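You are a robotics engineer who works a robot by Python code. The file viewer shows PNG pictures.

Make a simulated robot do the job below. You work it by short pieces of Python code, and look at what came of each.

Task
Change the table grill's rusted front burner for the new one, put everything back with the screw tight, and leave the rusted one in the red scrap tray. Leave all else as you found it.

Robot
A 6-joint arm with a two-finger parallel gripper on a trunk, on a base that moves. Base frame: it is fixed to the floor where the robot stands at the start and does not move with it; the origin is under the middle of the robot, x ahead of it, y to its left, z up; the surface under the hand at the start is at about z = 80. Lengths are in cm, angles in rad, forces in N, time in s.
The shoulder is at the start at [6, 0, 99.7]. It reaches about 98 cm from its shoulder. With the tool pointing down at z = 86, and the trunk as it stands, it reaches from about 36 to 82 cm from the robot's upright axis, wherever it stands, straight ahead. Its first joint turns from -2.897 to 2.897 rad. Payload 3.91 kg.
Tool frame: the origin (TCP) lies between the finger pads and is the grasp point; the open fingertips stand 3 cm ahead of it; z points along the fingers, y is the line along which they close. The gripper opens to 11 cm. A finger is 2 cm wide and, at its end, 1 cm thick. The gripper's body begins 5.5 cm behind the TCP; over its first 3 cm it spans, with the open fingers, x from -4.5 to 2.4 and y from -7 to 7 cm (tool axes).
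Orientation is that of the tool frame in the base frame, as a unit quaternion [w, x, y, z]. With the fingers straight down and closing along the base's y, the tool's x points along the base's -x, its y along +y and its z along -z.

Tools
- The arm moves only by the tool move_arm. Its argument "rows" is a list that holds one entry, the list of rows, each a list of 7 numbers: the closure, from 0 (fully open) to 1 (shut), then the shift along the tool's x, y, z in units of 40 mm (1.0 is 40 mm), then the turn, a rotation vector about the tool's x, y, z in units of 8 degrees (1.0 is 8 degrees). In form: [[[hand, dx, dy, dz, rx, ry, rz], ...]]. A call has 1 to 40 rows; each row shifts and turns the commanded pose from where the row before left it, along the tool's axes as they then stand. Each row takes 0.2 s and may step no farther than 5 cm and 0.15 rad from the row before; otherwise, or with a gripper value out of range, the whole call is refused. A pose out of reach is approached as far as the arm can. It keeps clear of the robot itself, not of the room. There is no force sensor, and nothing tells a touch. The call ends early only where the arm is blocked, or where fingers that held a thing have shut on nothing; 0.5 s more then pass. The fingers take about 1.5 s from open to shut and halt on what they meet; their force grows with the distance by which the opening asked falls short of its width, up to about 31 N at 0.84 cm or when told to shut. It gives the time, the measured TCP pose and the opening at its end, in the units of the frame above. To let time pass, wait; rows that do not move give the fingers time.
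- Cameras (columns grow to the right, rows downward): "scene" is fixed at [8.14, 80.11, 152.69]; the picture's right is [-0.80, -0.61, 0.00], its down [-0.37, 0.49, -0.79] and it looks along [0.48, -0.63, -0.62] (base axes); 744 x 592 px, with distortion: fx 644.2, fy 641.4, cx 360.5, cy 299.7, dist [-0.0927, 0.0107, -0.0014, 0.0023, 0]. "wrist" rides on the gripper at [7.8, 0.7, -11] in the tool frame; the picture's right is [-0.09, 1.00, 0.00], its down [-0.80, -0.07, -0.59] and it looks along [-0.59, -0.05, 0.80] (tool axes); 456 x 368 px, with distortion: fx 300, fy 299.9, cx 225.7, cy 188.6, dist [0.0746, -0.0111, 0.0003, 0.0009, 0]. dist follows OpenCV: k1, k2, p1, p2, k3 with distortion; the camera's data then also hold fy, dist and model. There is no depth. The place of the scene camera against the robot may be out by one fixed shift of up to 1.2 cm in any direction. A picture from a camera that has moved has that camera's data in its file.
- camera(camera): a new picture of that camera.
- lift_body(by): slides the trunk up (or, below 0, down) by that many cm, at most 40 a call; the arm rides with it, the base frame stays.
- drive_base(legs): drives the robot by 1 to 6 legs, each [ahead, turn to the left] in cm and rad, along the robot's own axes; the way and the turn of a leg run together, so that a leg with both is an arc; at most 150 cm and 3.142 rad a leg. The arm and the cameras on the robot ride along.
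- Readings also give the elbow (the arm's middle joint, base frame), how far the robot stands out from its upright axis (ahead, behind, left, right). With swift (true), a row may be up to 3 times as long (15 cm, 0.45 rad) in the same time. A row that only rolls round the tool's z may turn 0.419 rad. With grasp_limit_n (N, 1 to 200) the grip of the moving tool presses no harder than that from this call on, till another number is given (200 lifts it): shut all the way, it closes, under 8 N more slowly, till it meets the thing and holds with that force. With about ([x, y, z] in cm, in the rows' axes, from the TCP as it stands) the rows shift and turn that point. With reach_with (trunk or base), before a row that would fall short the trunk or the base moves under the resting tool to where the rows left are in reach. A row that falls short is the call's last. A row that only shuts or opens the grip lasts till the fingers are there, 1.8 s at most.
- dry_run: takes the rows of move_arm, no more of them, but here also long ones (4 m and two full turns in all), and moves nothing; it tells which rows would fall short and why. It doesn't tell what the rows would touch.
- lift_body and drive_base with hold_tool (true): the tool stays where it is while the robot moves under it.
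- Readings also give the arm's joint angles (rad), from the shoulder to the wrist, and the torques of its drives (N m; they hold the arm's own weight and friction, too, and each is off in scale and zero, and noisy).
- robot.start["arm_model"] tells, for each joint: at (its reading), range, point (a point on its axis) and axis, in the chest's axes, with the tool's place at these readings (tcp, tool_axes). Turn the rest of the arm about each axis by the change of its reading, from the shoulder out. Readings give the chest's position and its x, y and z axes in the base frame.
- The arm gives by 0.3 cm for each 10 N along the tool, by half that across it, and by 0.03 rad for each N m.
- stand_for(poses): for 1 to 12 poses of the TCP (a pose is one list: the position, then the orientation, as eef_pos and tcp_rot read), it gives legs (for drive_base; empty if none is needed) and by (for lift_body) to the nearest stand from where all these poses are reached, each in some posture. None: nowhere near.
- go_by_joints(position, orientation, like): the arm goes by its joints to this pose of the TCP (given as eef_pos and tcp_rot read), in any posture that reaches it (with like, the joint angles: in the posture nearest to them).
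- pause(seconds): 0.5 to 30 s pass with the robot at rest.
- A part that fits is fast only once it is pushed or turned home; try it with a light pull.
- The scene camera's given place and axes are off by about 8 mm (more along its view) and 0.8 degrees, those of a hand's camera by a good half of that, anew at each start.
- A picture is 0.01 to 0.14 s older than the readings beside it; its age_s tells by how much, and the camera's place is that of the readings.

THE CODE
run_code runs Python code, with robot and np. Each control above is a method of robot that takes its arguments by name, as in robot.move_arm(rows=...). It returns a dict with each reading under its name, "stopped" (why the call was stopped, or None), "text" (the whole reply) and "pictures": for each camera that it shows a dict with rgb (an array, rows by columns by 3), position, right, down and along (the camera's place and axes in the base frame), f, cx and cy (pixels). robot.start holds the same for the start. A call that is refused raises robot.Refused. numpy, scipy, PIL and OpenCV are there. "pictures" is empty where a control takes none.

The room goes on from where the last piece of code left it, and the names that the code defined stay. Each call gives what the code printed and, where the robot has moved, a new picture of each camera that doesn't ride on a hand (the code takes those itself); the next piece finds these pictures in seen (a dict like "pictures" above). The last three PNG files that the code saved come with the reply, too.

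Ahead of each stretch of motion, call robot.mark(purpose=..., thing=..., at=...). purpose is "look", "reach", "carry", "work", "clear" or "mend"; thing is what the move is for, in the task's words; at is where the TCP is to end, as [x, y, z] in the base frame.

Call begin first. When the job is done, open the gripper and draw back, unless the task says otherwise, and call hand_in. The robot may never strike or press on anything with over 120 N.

Request:
begin()

```text
The code runs in /workdir/runs/start0.
t: 0.0
eef_pos: [47.19, -5.98, 112.47]
tcp_rot: [0.001, 0.0, 1.0, 0.001]
opening: 10.99
joint angles: [0.143, 0.033, 0.0, 1.815, 0.0, 1.293, -0.143]
joint torques: [0.08, -12.04, 0.05, -9.75, -0.25, 0.06, -0.06]
elbow: [11.05, -0.75, 139.54]
trunk travel left (down, up): [-42.2, 18.8]
robot x, y, heading: [-0.06, 0.02, 0.001]
stands out: [51.8, 26.0, 26.3, 26.3]
chest position: [0.07, 0.0, 99.65]
chest axes: [[1.0, 0.0, -0.0001], [0.0, 1.0, 0.0], [0.0001, 0.0, 1.0]]
at 0 s; pictures: scene
```

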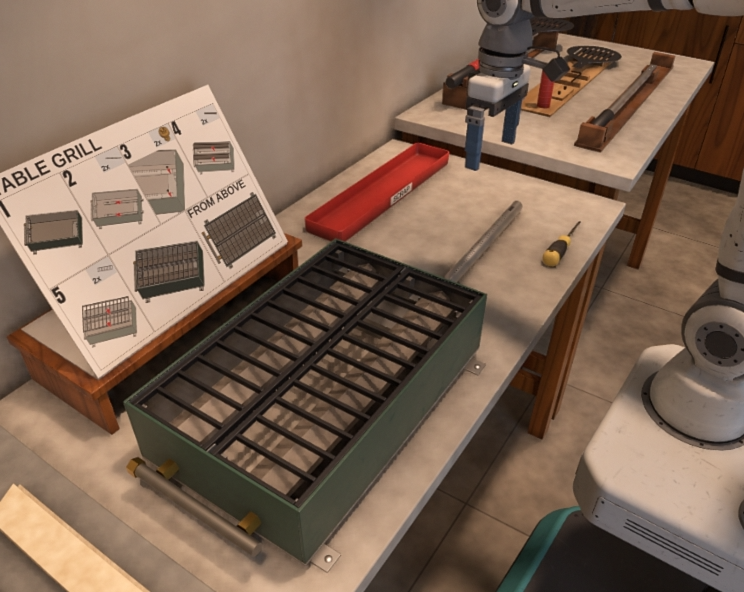

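```python
from PIL import Image
import cv2, json
print(robot.start.keys())
print(robot.start['arm_model'])
s=robot.camera(camera='scene'); w=robot.camera(camera='wrist')
print(s['text']); print(w['text'])
S0=s['pictures']['scene']; W0=w['pictures']['wrist']
print({k:v for k,v in S0.items() if k!='rgb'})
print({k:v for k,v in W0.items() if k!='rgb'})
def crop(p,box,sc,name):
    im=Image.fromarray(p['rgb'] if isinstance(p,dict) else p)
    if box is not None: im=im.crop(box)
    im=im.resize((int(im.width*sc),int(im.height*sc)),Image.LANCZOS); im.save(name)
crop(S0,(0,70,310,390),4,'a.png')
crop(S0,(100,200,520,590),3,'b.png')
crop(W0,None,2.5,'c.png')
```

```text
dict_keys(['stopped', 'text', 't', 'eef_pos', 'tcp_rot', 'opening', 'joint angles', 'joint torques', 'elbow', 'trunk travel left (down, up)', 'robot x, y, heading', 'stands out', 'chest position', 'chest axes', 'pictures', 'arm_model'])
{'at': [0.14382, 0.03316, 0.0, 1.81479, 0.0, 1.29364, -0.14382], 'range': [[-2.86234, 2.86234], [-1.46608, 2.05949], [0.0, 0.0], [0.03491, 2.56563], [-2.86234, 2.86234], [-2.00713, 2.00713], [-3.00197, 3.00197]], 'point': [[5.99, 0.0, -15.98], [5.99, 0.0, 0.02], [6.39, -0.06, 12.01], [11.04, -0.73, 39.87], [23.33, -2.51, 40.27], [47.28, -5.98, 33.38], [47.28, -5.98, 26.38]], 'axis': [[0.0001, 0.0, -1.0], [0.1433, 0.9897, 0.0], [0.0, 0.0, 0.0], [0.1433, 0.9897, 0.0], [0.9519, -0.1379, -0.2736], [0.1433, 0.9897, 0.0], [0.0, 0.0, -1.0]], 'slides': [False, False, False, False, False, False, False], 'tcp': [47.28, -5.98, 12.88], 'tool_axes': [[-1.0, -0.0001, 0.0], [-0.0001, 1.0, 0.0], [0.0, 0.0, -1.0]]}
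taken
taken
{'position': array([  8.14,  80.11, 152.69]), 'right': array([-0.7954, -0.6061,  0.    ]), 'down': array([-0.3738,  0.4905, -0.7872]), 'along': array([ 0.4771, -0.6261, -0.6167]), 'f': 644.2, 'cx': 360.5, 'cy': 299.7, 'fy': 641.4, 'dist': array([-0.0927,  0.0107, -0.0014,  0.0023,  0.    ]), 'model': 'radial', 'age_s': 0.079}
{'position': array([ 39.47,  -5.37, 123.69]), 'right': array([ 8.660e-02,  9.962e-01, -5.000e-04]), 'down': array([ 0.8009, -0.0693,  0.5948]), 'along': array([ 0.5924, -0.0519, -0.8039]), 'f': 300.0, 'cx': 225.7, 'cy': 188.6, 'fy': 299.9, 'dist': array([ 0.0746, -0.0111,  0.0003,  0.0009,  0.    ]), 'model': 'radial', 'age_s': 0.024}
at 0 s; pictures: a.png, b.png, c.png
```

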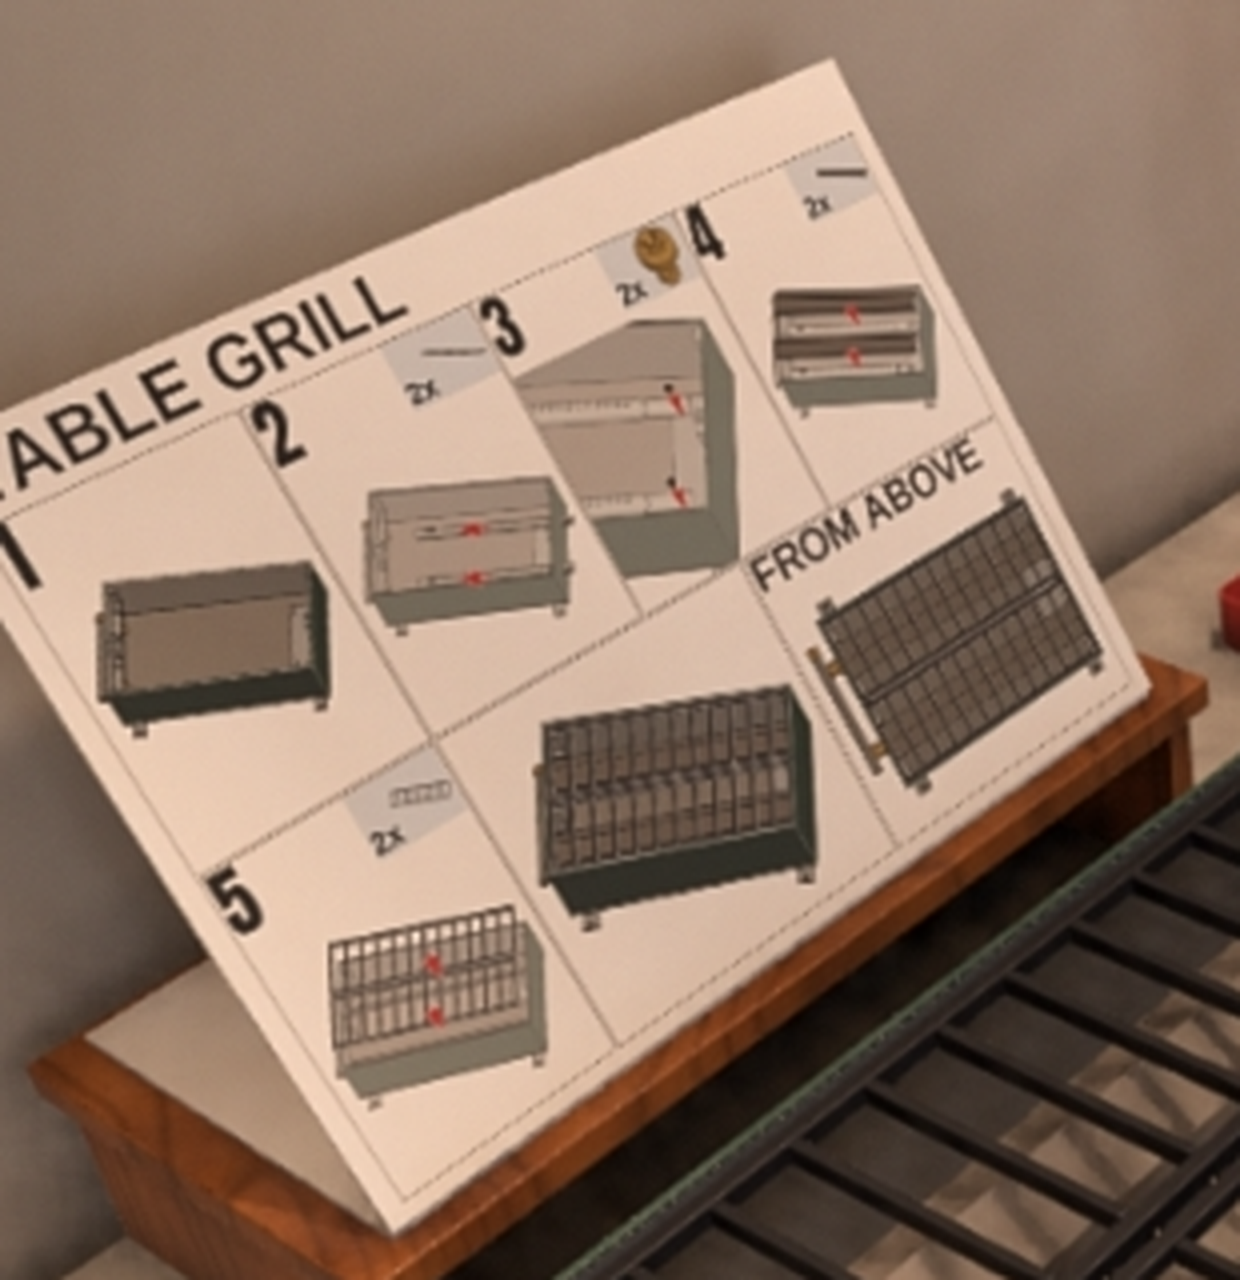

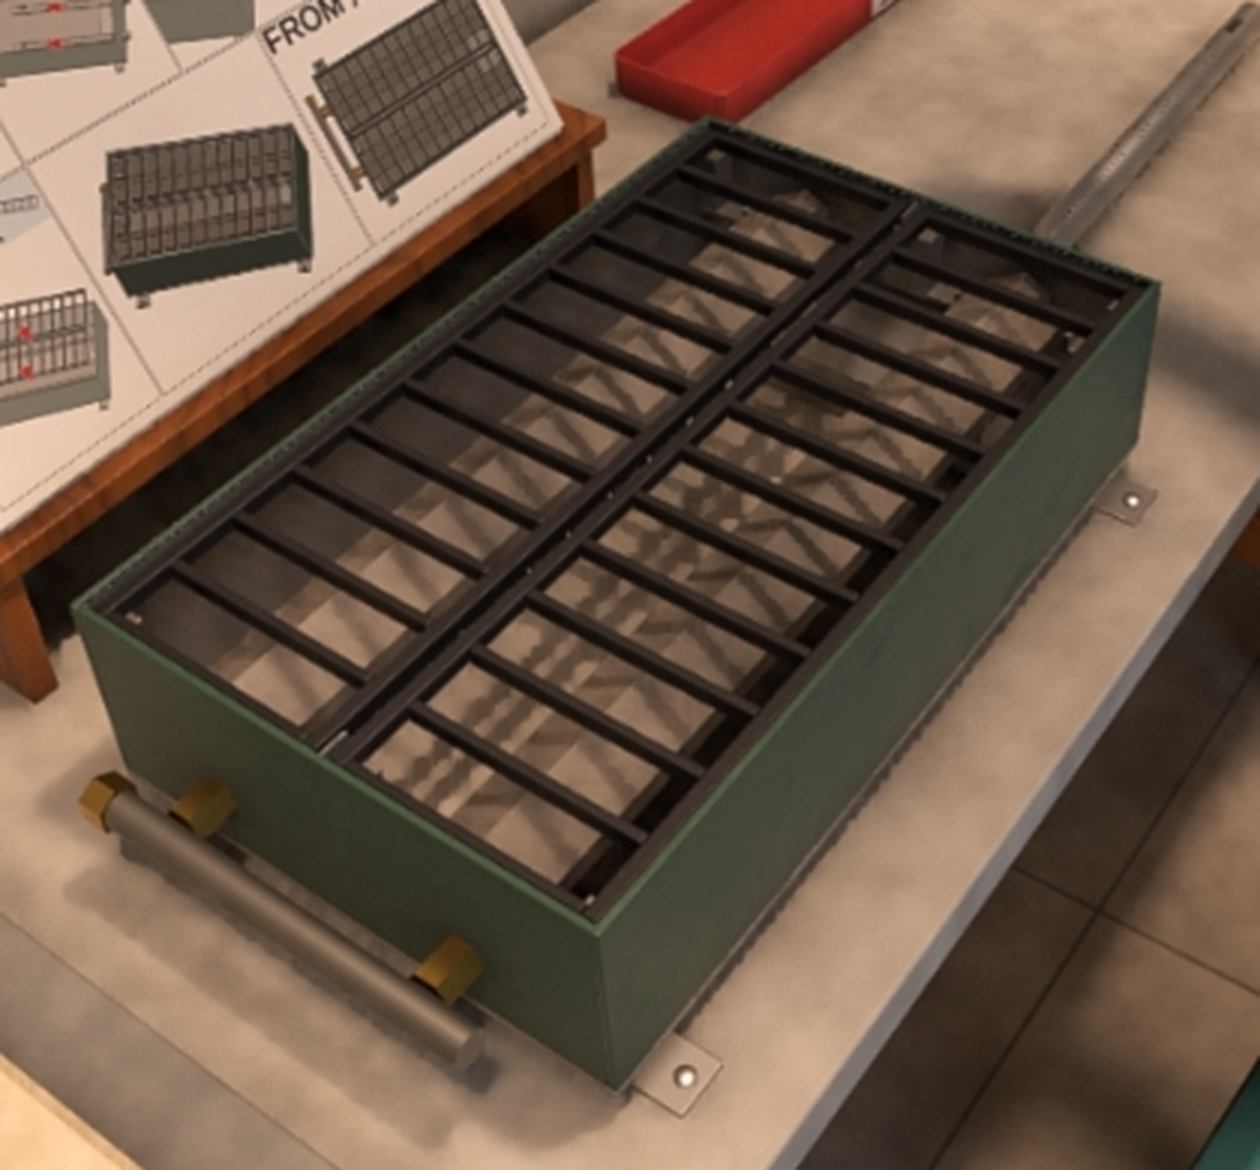

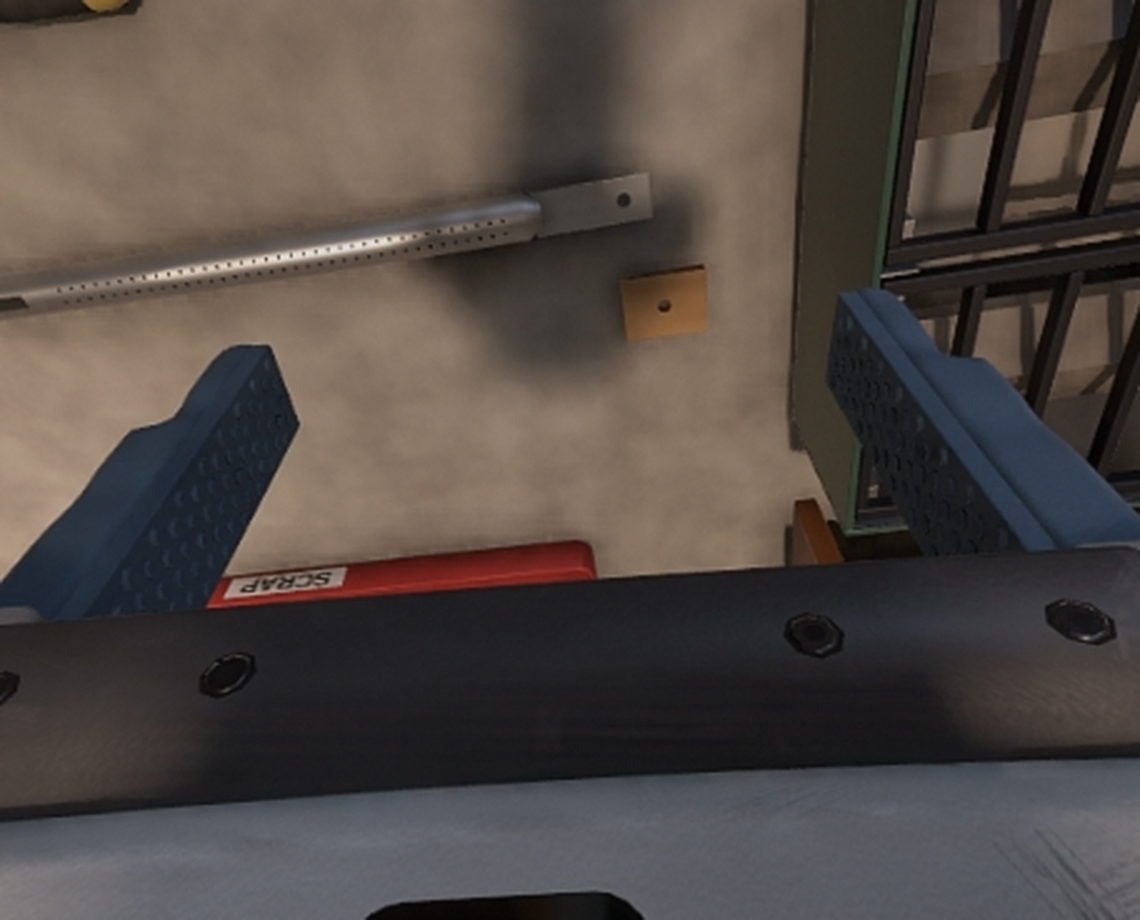

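```python
from scipy.spatial.transform import Rotation as Rot
def K(p): return np.array([[p['f'],0,p['cx']],[0,p.get('fy',p['f']),p['cy']],[0,0,1.]])
def Rc(p): return np.array([p['right'],p['down'],p['along']],float)
def ray(p,uv):
    u=cv2.undistortPoints(np.array(uv,float).reshape(-1,1,2),K(p),np.array(p['dist'],float)).reshape(-1,2)
    d=np.c_[u,np.ones(len(u))]@Rc(p); d/=np.linalg.norm(d,axis=1)[:,None]
    return d if np.ndim(uv)>1 else d[0]
def onz(p,uv,z):
    d=ray(p,uv); o=np.array(p['position'],float)
    t=(z-o[2])/d[...,2]
    return o+d*np.expand_dims(t,-1)
def proj(p,X):
    X=np.array(X,float); c=(X.reshape(-1,3)-p['position'])@Rc(p).T
    x=c[:,0]/c[:,2]; y=c[:,1]/c[:,2]; k1,k2,p1,p2,k3=p['dist']
    r2=x*x+y*y; k=1+k1*r2+k2*r2*r2+k3*r2**3
    xd=x*k+2*p1*x*y+p2*(r2+2*x*x); yd=y*k+p1*(r2+2*y*y)+2*p2*x*y
    uv=np.c_[p['f']*xd+p['cx'],p['fy']*yd+p['cy']]
    uv[(c[:,2]<=0)|(r2>2.2)]=-1e4
    return uv.reshape(X.shape[:-1]+(2,))
def tri(obs):
    A=np.zeros((3,3));b=np.zeros(3)
    for p,uv in obs:
        d=ray(p,uv);M=np.eye(3)-np.outer(d,d);A+=M;b+=M@p['position']
    X=np.linalg.solve(A,b)
    res=[np.linalg.norm(np.cross(X-p['position'],ray(p,uv))) for p,uv in obs]
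    return X,np.round(res,2)
def snap(cam,n=4):
    ps=[robot.camera(camera=cam)['pictures'][cam] for i in range(n)]
    p=dict(ps[-1]); p['rgb']=np.clip(np.mean([q['rgb'].astype(float) for q in ps],0)+.5,0,255).astype(np.uint8); return p
def topview(p,z,xr,yr,ppc,name,gamma=1,grid=5):
    # up = +x, left = +y
    xs=np.arange(xr[1],xr[0],-1/ppc); ys=np.arange(yr[1],yr[0],-1/ppc)
    Y,X=np.meshgrid(ys,xs); uv=proj(p,np.stack([X,Y,np.full_like(X,z)],-1)).astype(np.float32)
    im=cv2.remap(p['rgb'],uv[...,0],uv[...,1],cv2.INTER_CUBIC)
    im=(255*(im/255.)**gamma).astype(np.uint8).copy()
    ov=im.copy()
    for x in np.arange(np.ceil(xr[0]/grid)*grid,xr[1],grid):
        r=int(round((xr[1]-x)*ppc)); cv2.line(ov,(0,r),(im.shape[1],r),(0,255,255),1); cv2.putText(im,'%g'%x,(2,r-2),0,.45,(255,255,0),1);cv2.putText(ov,'%g'%x,(2,r-2),0,.45,(255,255,0),1)
    for y in np.arange(np.ceil(yr[0]/grid)*grid,yr[1],grid):
        c=int(round((yr[1]-y)*ppc)); cv2.line(ov,(c,0),(c,im.shape[0]),(0,255,255),1); cv2.putText(im,'%g'%y,(c+2,12),0,.45,(255,255,0),1);cv2.putText(ov,'%g'%y,(c+2,12),0,.45,(255,255,0),1)
    im=cv2.addWeighted(im,.75,ov,.25,0)
    Image.fromarray(im).save(name)
def crop(p,box,sc,name,gamma=1,pts=None,ticks=True):
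    a=p['rgb'] if isinstance(p,dict) else p
    a=(255*(a/255.)**gamma).astype(np.uint8)
    if box is None: box=(0,0,a.shape[1],a.shape[0])
    im=Image.fromarray(a).crop(box)
    im=np.array(im.resize((int(im.width*sc),int(im.height*sc)),Image.BICUBIC))
    if ticks:
        st=10 if sc>=5 else (20 if sc>=3 else 50)
        for u in range(-(-box[0]//st)*st,box[2],st):
            c=int((u-box[0]+.5)*sc); cv2.line(im,(c,0),(c,8),(255,255,0),1); cv2.putText(im,str(u),(c-12,20),0,.4,(255,255,0),1)
        for v in range(-(-box[1]//st)*st,box[3],st):
            r=int((v-box[1]+.5)*sc); cv2.line(im,(0,r),(8,r),(255,255,0),1); cv2.putText(im,str(v),(10,r+4),0,.4,(255,255,0),1)
    if pts is not None:
        for u,v in proj(p,np.array(pts,float).reshape(-1,3)):
            cv2.drawMarker(im,(int((u-box[0]+.5)*sc),int((v-box[1]+.5)*sc)),(0,255,0),cv2.MARKER_CROSS,10,1)
    Image.fromarray(im).save(name)
def unc(box,sc,xy): return (np.array(xy,float)/sc-.5+np.array(box[:2]))
np.set_printoptions(precision=3,suppress=True)
S0=snap('scene',8);W0=snap('wrist',8)
topview(S0,80,(20,100),(-70,70),9,'a.png')
crop(S0,(430,180,610,300),7,'b.png')
crop(S0,(420,10,744,200),4,'c.png')
```

```text
at 0 s; pictures: a.png, b.png, c.png
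```

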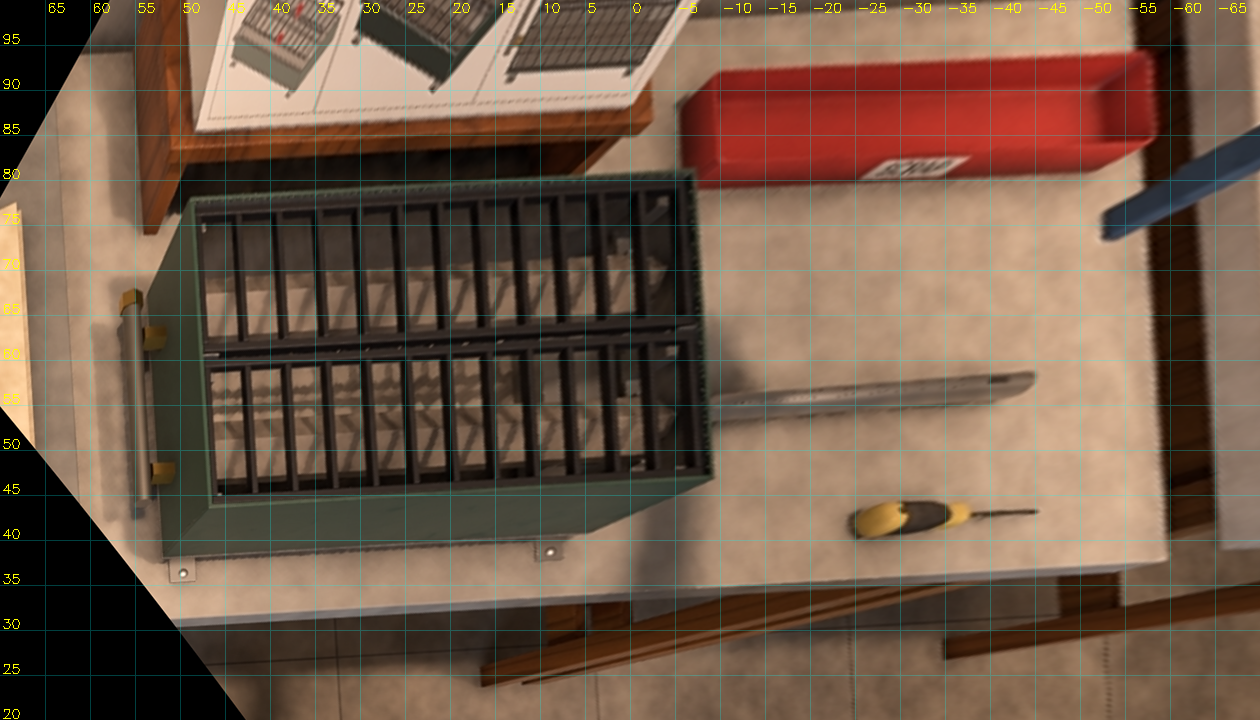

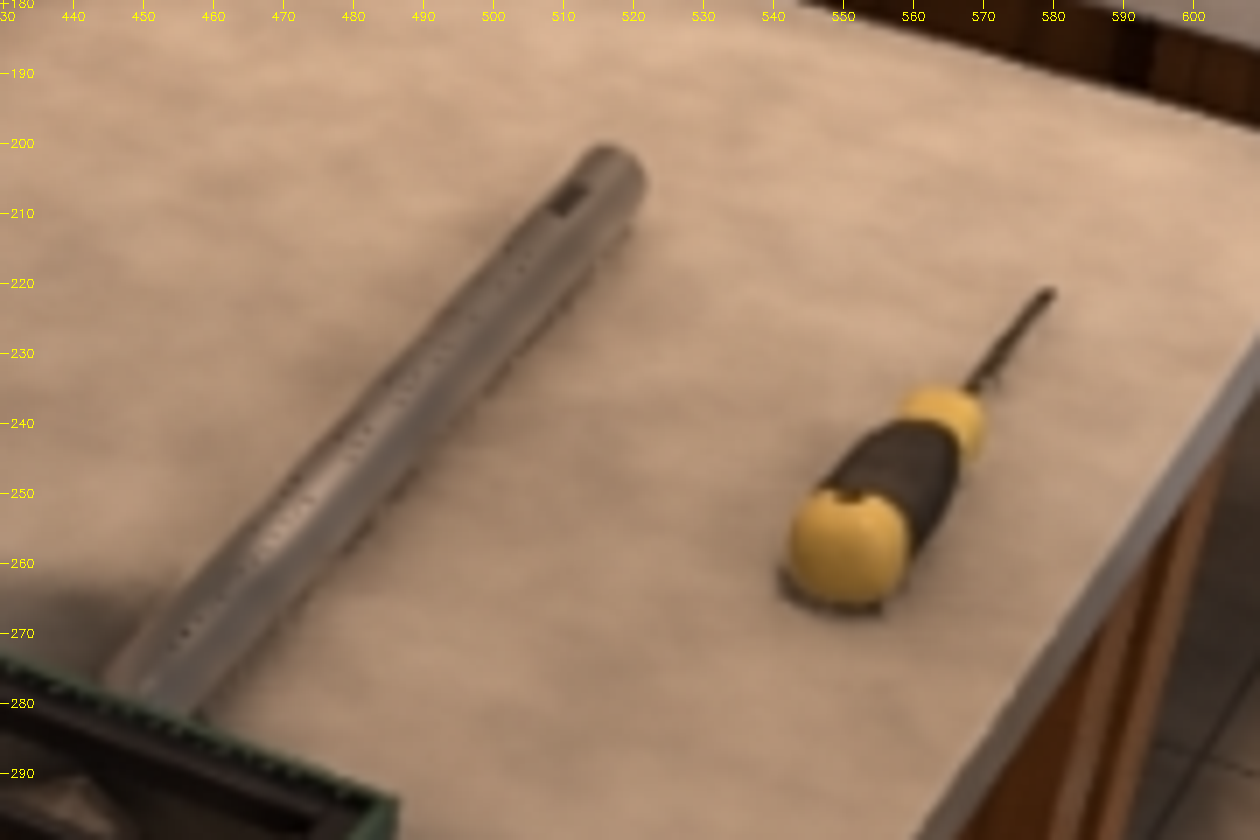

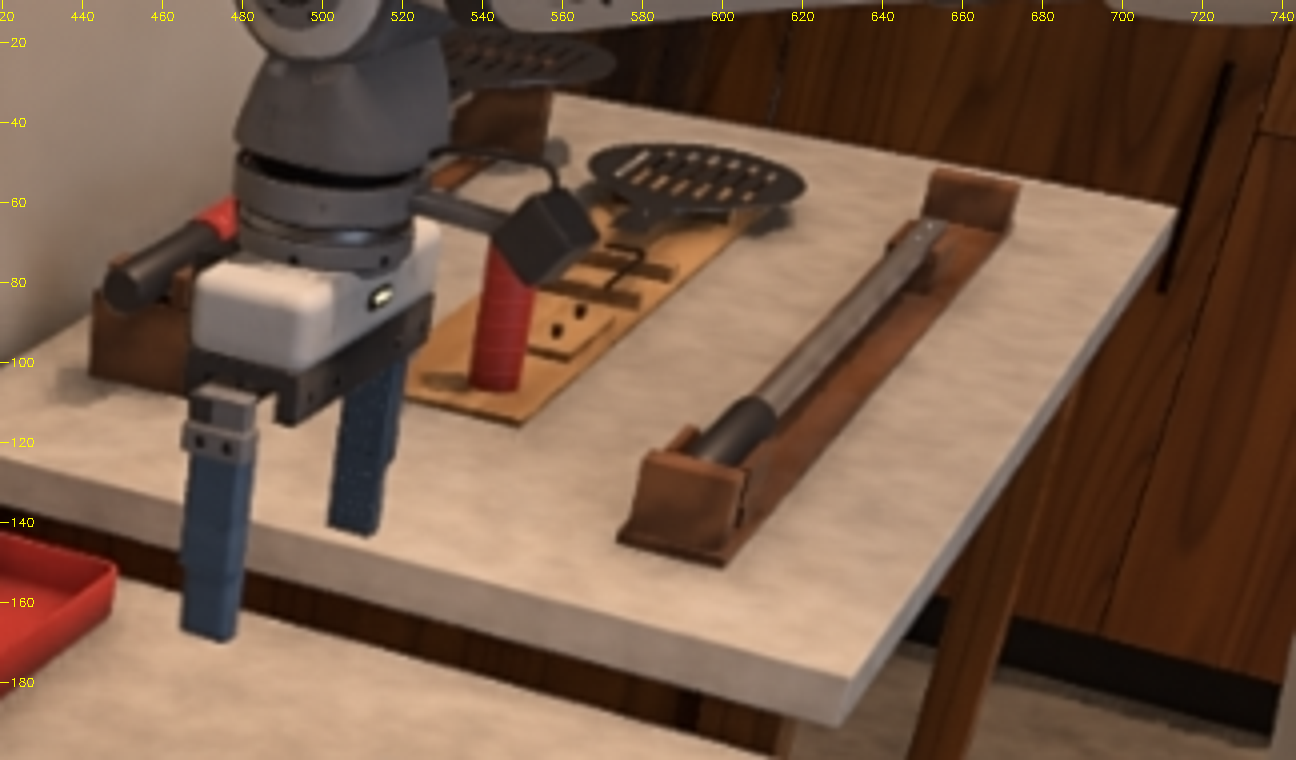

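```python
S0=snap('scene',24)
src=np.float32([[-48,186],[208,84.5],[287.5,243],[98,378]])
H=cv2.getPerspectiveTransform(src,np.float32([[0,0],[1400,0],[1400,1000],[0,1000]]))
im=cv2.warpPerspective(S0['rgb'],H,(1400,1000),flags=cv2.INTER_LANCZOS4)
Image.fromarray(im).save('a.png')
topview(S0,91,(30,75),(-2,60),20,'b.png',gamma=.6)
topview(W0,80,(35,85),(-45,25),18,'c.png',gamma=.7)
```

```text
at 0 s; pictures: a.png, b.png, c.png
```

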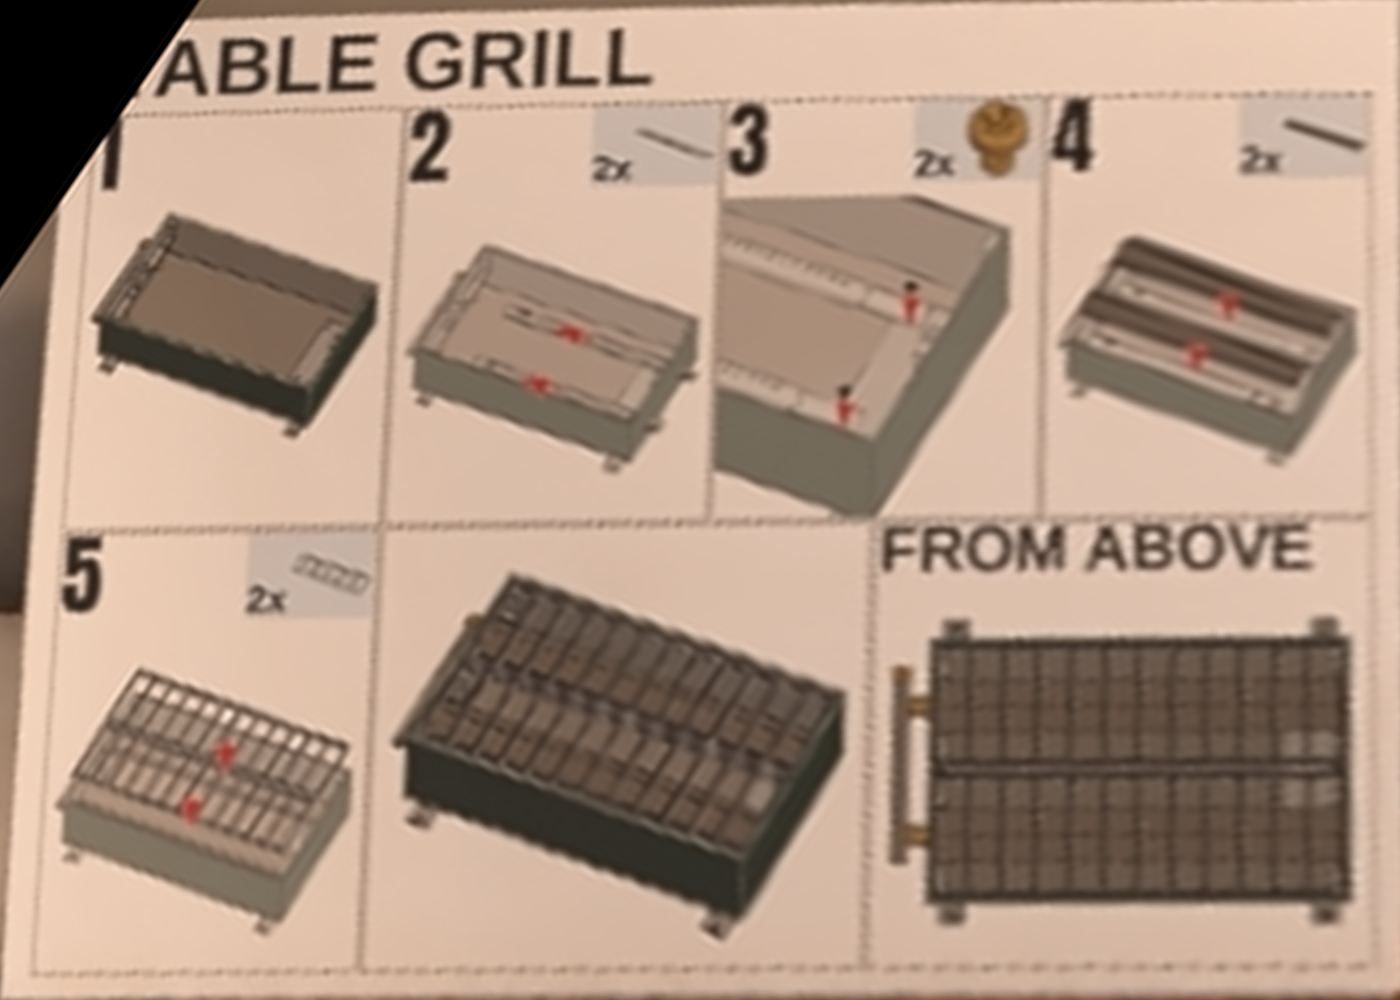

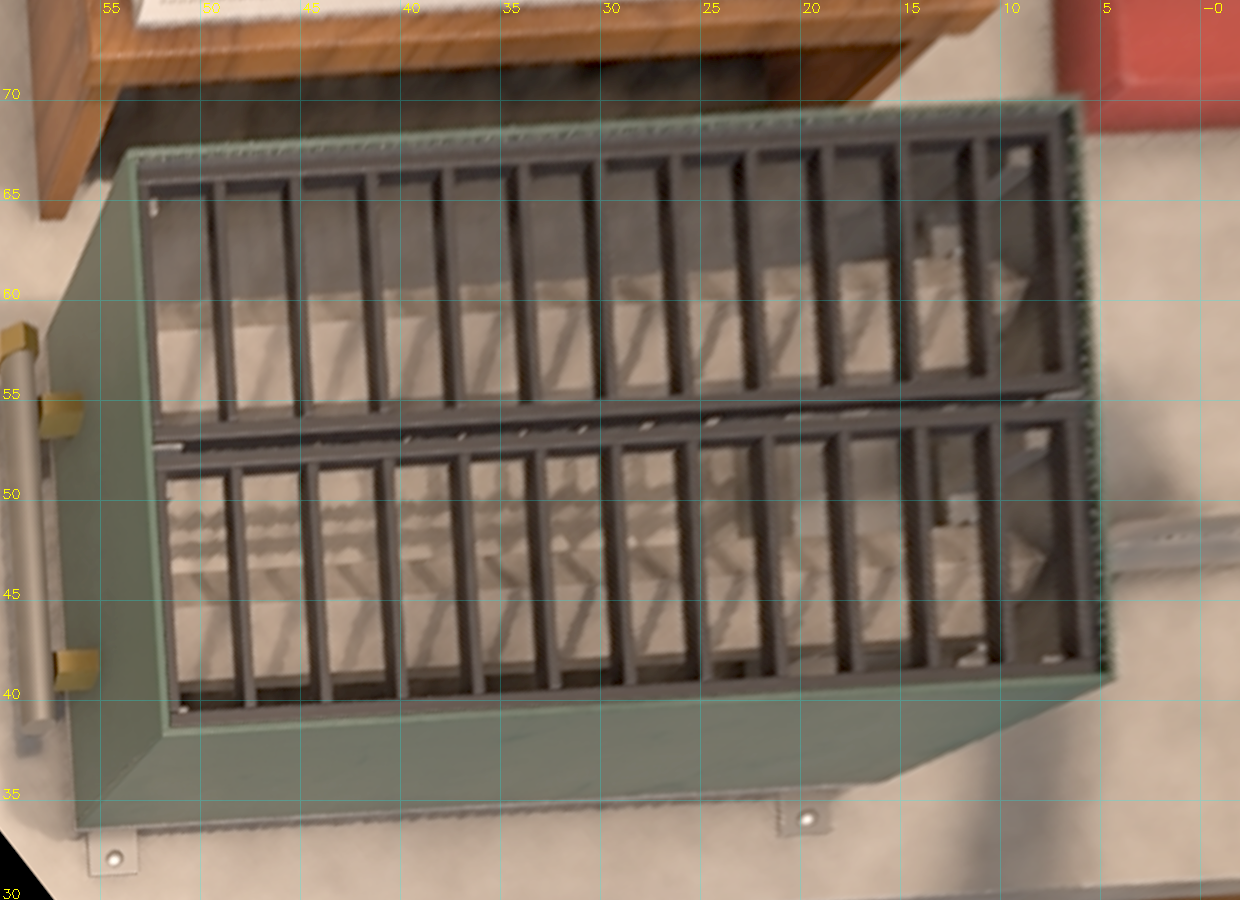

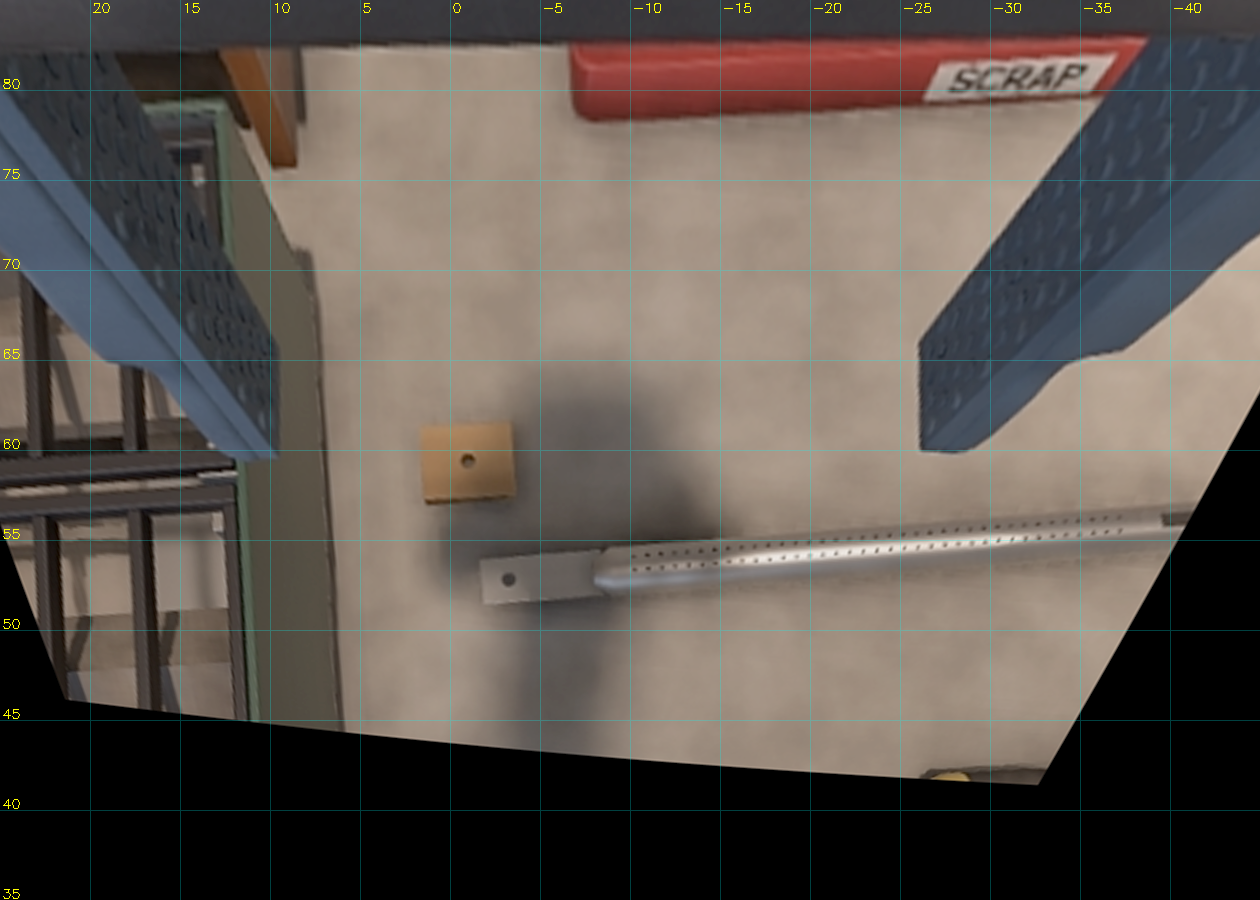

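```python
crop(W0,(300,70,400,230),7,'a.png',gamma=.6)
crop(S0,(320,230,500,330),7,'b.png',gamma=.6)
crop(S0,(110,385,350,580),5,'c.png',gamma=.6)
```

```text
at 0 s; pictures: a.png, b.png, c.png
```

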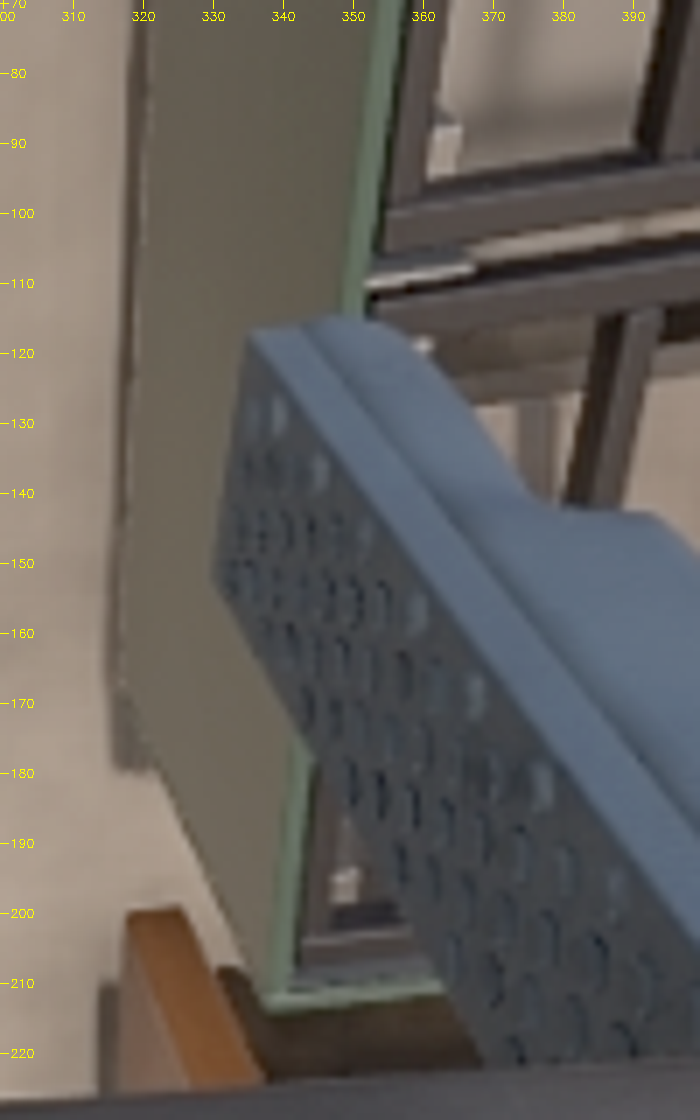

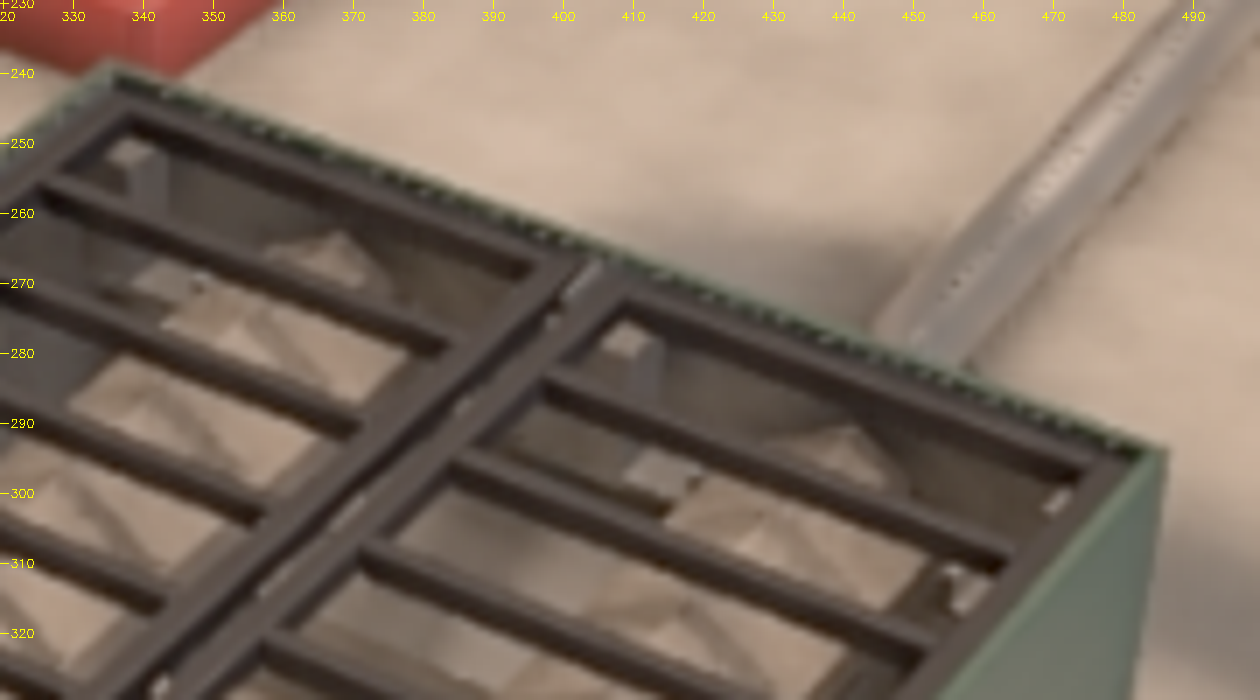

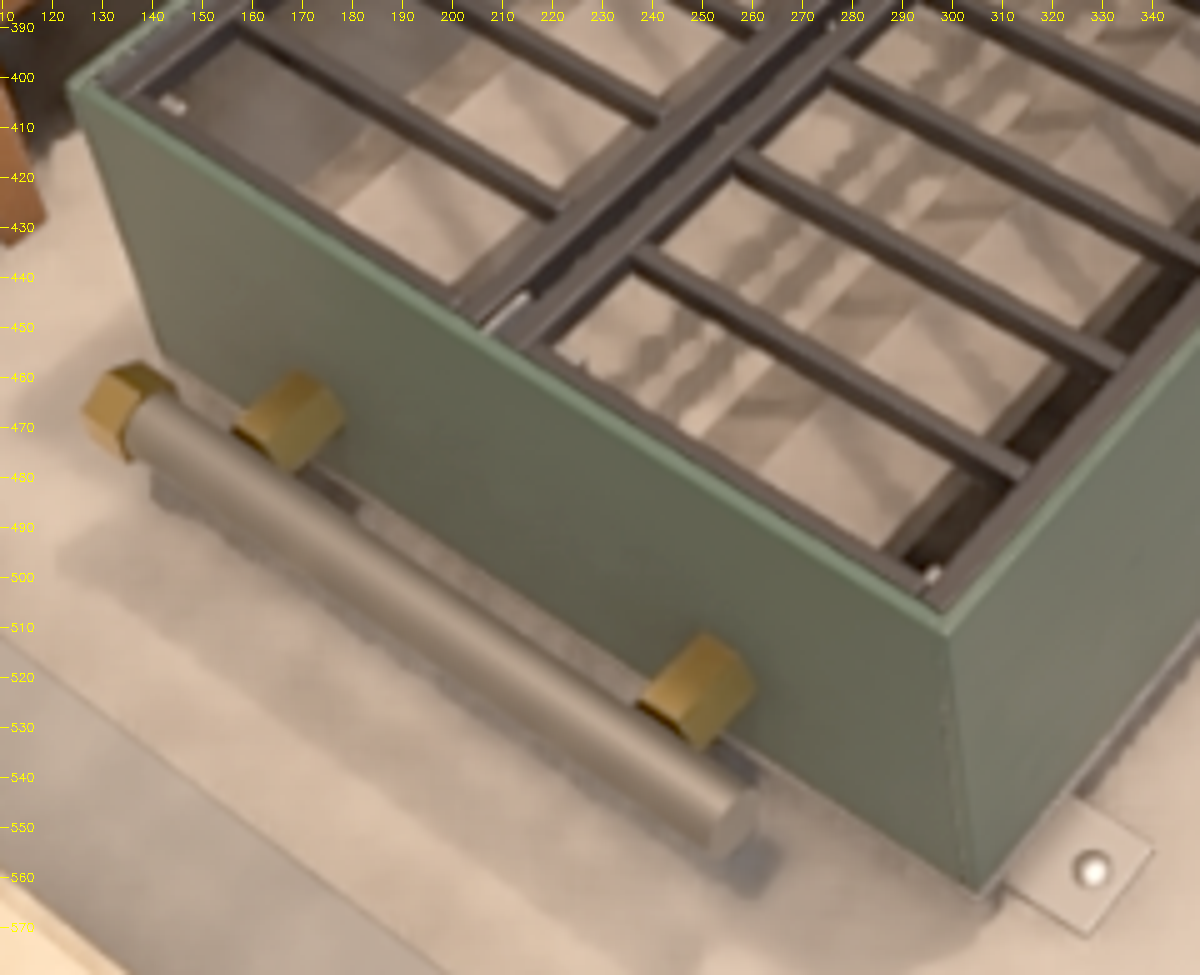

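```python
print(tri([(S0,(335,238)),(W0,(337.5,214))]))
print(tri([(S0,(405,267)),(W0,(352,110))]))
print(tri([(S0,(409,278)),(W0,(362,91))]))
for z in (90,91,92):
    print(z,onz(S0,[(335,238),(486.5,293.5),(299,512),(123,402)],z))
print(onz(S0,[(305,564),(142,456)],80))
# finger tip corners in wrist pic
r0=robot.start
def q2R(q): return Rot.from_quat([q[1],q[2],q[3],q[0]]).as_matrix()
def R2q(R): q=Rot.from_matrix(R).as_quat(); return [q[3],q[0],q[1],q[2]]
P0=np.array(r0['eef_pos']);R0=q2R(r0['tcp_rot'])
print(proj(W0,[P0+R0@np.array(v) for v in [(1,5.5,3),(-1,5.5,3),(1,-5.5,3),(-1,-5.5,3)]]))
print(proj(S0,[P0+R0@np.array(v) for v in [(1,6.5,3),(-1,6.5,3),(1,-5.5,3),(-1,-5.5,3)]]))
print(R0.T@(W0['position']-P0), Rc(W0)@R0)
print(w.keys())
crop(W0,(0,120,140,260),7,'a.png',gamma=.6,pts=[P0+R0@np.array(v) for v in [(1,-5.5,3),(-1,-5.5,3),(1,-6.5,3),(1,-5.5,0),(-1,-5.5,0)]])
crop(S0,(450,90,540,180),10,'b.png',gamma=.6,pts=[P0+R0@np.array(v) for v in [(1,6.5,3),(-1,6.5,3),(1,-5.5,3),(-1,-5.5,3)]])
```

```text
(array([68.725,  7.646, 92.153]), array([0.26, 0.26]))
(array([53.985,  7.326, 91.978]), array([0.5, 0.5]))
(array([52.379,  8.386, 91.068]), array([0.55, 0.55]))
90 [[71.259  4.86  90.   ]
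 [41.567  2.958 90.   ]
 [38.667 51.435 90.   ]
 [68.34  53.279 90.   ]]
91 [[70.252  6.06  91.   ]
 [41.034  4.188 91.   ]
 [38.18  51.893 91.   ]
 [67.379 53.707 91.   ]]
92 [[69.245  7.261 92.   ]
 [40.501  5.419 92.   ]
 [37.693 52.35  92.   ]
 [66.419 54.135 92.   ]]
[[38.084 51.978 80.   ]
 [67.145 53.769 80.   ]]
[[335.447 120.312]
 [330.365 155.214]
 [120.032 137.503]
 [130.81  169.844]]
[[482.226 169.915]
 [470.383 166.158]
 [518.359 143.375]
 [507.117 140.12 ]]
[  7.698   0.632 -11.234] [[-0.087  0.996  0.003]
 [-0.802 -0.068 -0.593]
 [-0.591 -0.054  0.805]]
dict_keys(['stopped', 'text', 'taken', 'pictures'])
at 0 s; pictures: a.png, b.png
```

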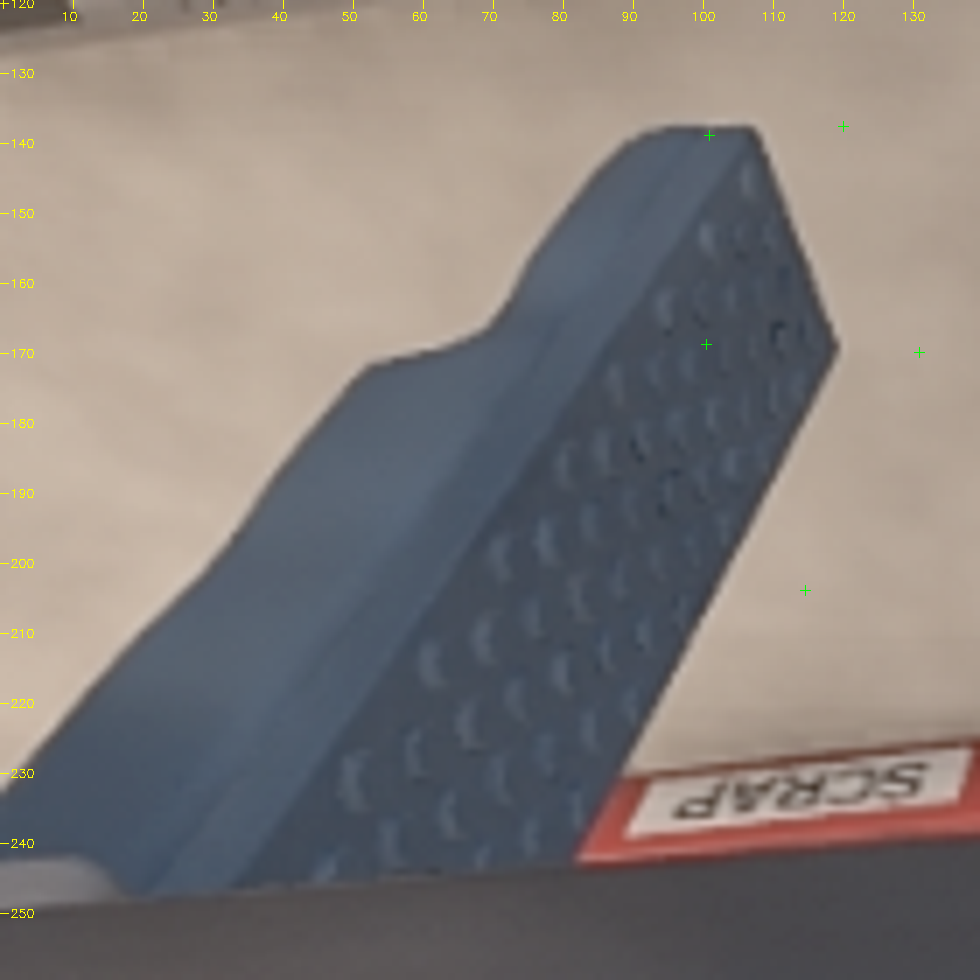

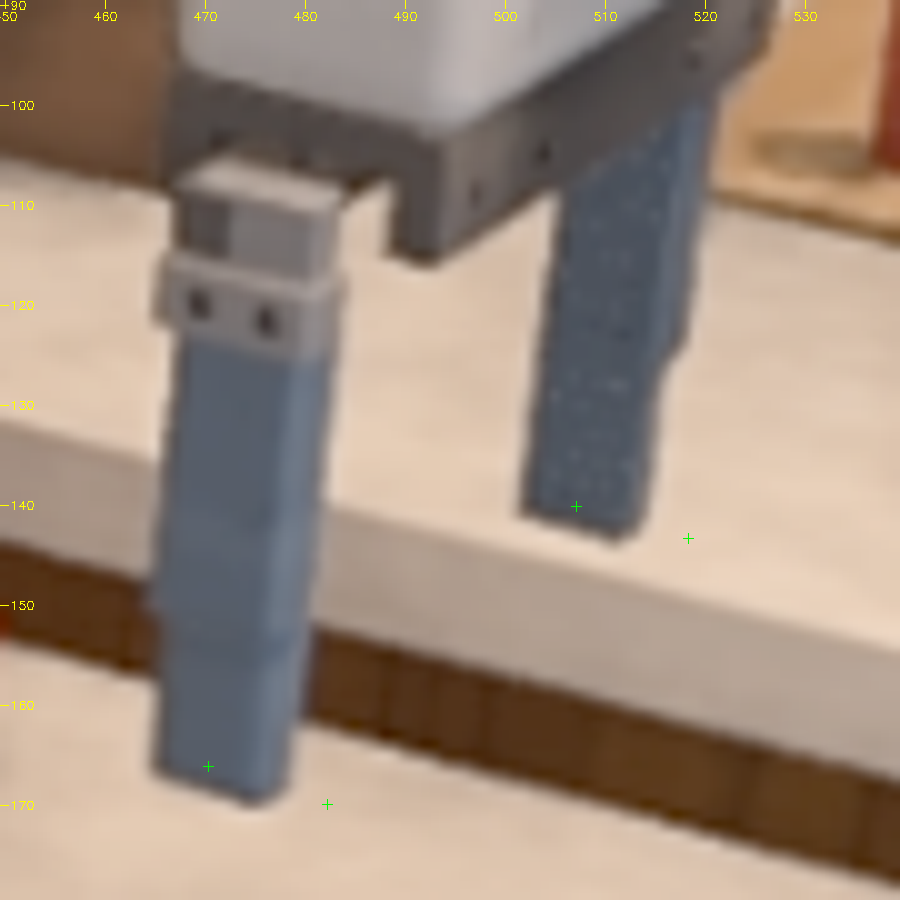

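```python
RD=np.diag([-1.,1,-1])
def Rz(d): return Rot.from_euler('z',d,degrees=True).as_matrix()
def Ry(d): return Rot.from_euler('y',d,degrees=True).as_matrix()
def Rx(d): return Rot.from_euler('x',d,degrees=True).as_matrix()
def rv(R): return Rot.from_matrix(R).as_rotvec()
def ex(v): return Rot.from_rotvec(v).as_matrix()
class St: pass
st=St(); st.P=np.array([47.28,-6.0,112.6]); st.R=RD.copy(); st.o=11.; st.last=robot.start
LOG=[]
def plan(wps,v=3.5,w=0.12,blend=3.,acc=1.2):
    # wps: list of (pos,R or None,opening or None[,vmax]); returns list of (P,R,o)
    pts=[(st.P.copy(),st.R.copy(),st.o,v)]
    for q in wps:
        pts.append((np.array(q[0],float) if q[0] is not None else pts[-1][0], q[1] if len(q)>1 and q[1] is not None else pts[-1][1], q[2] if len(q)>2 and q[2] is not None else pts[-1][2], q[3] if len(q)>3 else v))
    def mix(a,b,t): return (a[0]*(1-t)+b[0]*t, a[1]@ex(rv(a[1].T@b[1])*t), a[2]*(1-t)+b[2]*t, b[3])
    dense=[pts[0]]; cur=pts[0]
    for i in range(1,len(pts)):
        if i<len(pts)-1 and blend>0:
            l0=np.linalg.norm(pts[i][0]-pts[i-1][0]); l1=np.linalg.norm(pts[i+1][0]-pts[i][0])
            a=mix(pts[i-1],pts[i],1-min(.5,blend/max(l0,1e-6))); b=mix(pts[i],pts[i+1],min(.5,blend/max(l1,1e-6)))
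            dense+=[mix(cur,a,t) for t in np.linspace(0,1,60)[1:]]
            for t in np.linspace(0,1,30)[1:]:
                m=mix(mix(a,pts[i],t),mix(pts[i],b,t),t); dense.append(m[:3]+(pts[i][3]*(1-t)+pts[i+1][3]*t,))
            cur=b
        else:
            dense+=[mix(cur,pts[i],t) for t in np.linspace(0,1,60)[1:]]; cur=pts[i]
    n=len(dense)
    ds=np.array([max(np.linalg.norm(dense[i+1][0]-dense[i][0]),np.linalg.norm(rv(dense[i][1].T@dense[i+1][1]))*v/w,1e-7) for i in range(n-1)])
    vm=np.array([d[3] for d in dense],float); vm[0]=vm[-1]=0
    for i in range(n-1): vm[i+1]=min(vm[i+1],np.sqrt(vm[i]**2+2*acc*ds[i]))
    for i in range(n-2,-1,-1): vm[i]=min(vm[i],np.sqrt(vm[i+1]**2+2*acc*ds[i]))
    T=np.r_[0,np.cumsum(2*ds/(vm[1:]+vm[:-1]))]; N=max(1,int(np.ceil(T[-1])))
    out=[]
    for t in np.linspace(0,T[-1],N+1)[1:]:
        i=min(np.searchsorted(T,t,side='right')-1,n-2); out.append(mix(dense[i],dense[i+1],min(1,(t-T[i])/(T[i+1]-T[i])))[:3])
    return out
def torows(poses):
    P,R=st.P,st.R; rows=[]
    for p,r,o in poses:
        rows.append([float(np.clip(1-o/11,0,1))]+[float(x) for x in R.T@(p-P)/4]+[float(x) for x in np.degrees(rv(R.T@r))/8]); P,R=p,r
    return rows
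def report(r):
    e=np.array(r['eef_pos'])-st.P; er=np.degrees(rv(q2R(r['tcp_rot'])@st.R.T))
    print('t',r['t'],'pos',r['eef_pos'],'err',e.round(2),'rot err',er.round(2),'open',r['opening'],'stopped',r['stopped']); print('   q',r['joint angles'],'tq',r['joint torques'])
def run(poses,quiet=False,**kw):
    for i in range(0,len(poses),40):
        ch=poses[i:i+40]
        r=robot.move_arm(rows=[torows(ch)],**kw)
        st.P,st.R,st.o=ch[-1][0].copy(),ch[-1][1].copy(),ch[-1][2]; st.last=r
        LOG.append((st.P.copy(),st.R.copy(),{k:v for k,v in r.items() if k!='pictures'}))
        if r['stopped']: print('STOPPED',r['text']); break
    if not quiet: report(r)
    return r
def go(wps,v=3.5,w=.12,blend=3.,acc=1.2,**kw): return run(plan(wps,v,w,blend,acc),**kw)
def grip(o,**kw): return run([(st.P,st.R,o)],**kw)
def dry(poses):
    r=robot.dry_run(rows=[torows(poses)]); print(r['text']); return r
WP={'0':W0}; W0['cmd']=(st.P.copy(),st.R.copy()); W0['read']=robot.start
SP={'0':S0}
def look(name,n=6):
    p=snap('wrist',n); p['cmd']=(st.P.copy(),st.R.copy()); p['read']={k:v for k,v in st.last.items() if k!='pictures'}; WP[name]=p; SP[name]=snap('scene',n)
    print('cam in cmd frame',(st.R.T@(p['position']-st.P)).round(2), np.degrees(rv((Rc(p)@st.R).T@(Rc(W0)@RD))).round(2))
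    return p
YAW=3.4; RG=Rz(YAW)@RD
robot.mark(purpose='reach',thing='front grate',at=[46.2,29.5,94])
go([((46.7,12,109),Rz(1.7)@RD,6.5)])
p=look('1'); crop(p,None,2.8,'a.png',gamma=.7)
go([((46.2,29.5,103),RG,2.2)])
p=look('2'); crop(p,None,2.8,'b.png',gamma=.7)
```

```text
t 2.3 pos [46.53, 11.99, 108.99] err [-0.17 -0.01 -0.01] rot err [ 0.    0.   -0.21] open 6.57 stopped None
   q [-0.288, 0.066, 0.0, 1.873, 0.0, 1.201, 0.262] tq [0.28, -12.79, 0.22, -9.32, -0.1, -0.04, -0.18]
cam in cmd frame [  8.03   0.8  -11.08] [-0.09 -0.05  0.22]
t 4.6 pos [46.35, 29.69, 102.97] err [ 0.15  0.19 -0.03] rot err [-0.11 -0.   -0.19] open 2.35 stopped None
   q [-0.635, 0.295, 0.0, 1.745, -0.002, 1.1, 0.581] tq [0.04, -16.21, -0.1, -9.35, -0.13, 0.04, -0.1]
cam in cmd frame [  7.72   0.83 -11.04] [ 0.01 -0.02  0.37]
at 5 s; pictures: scene, a.png, b.png
```

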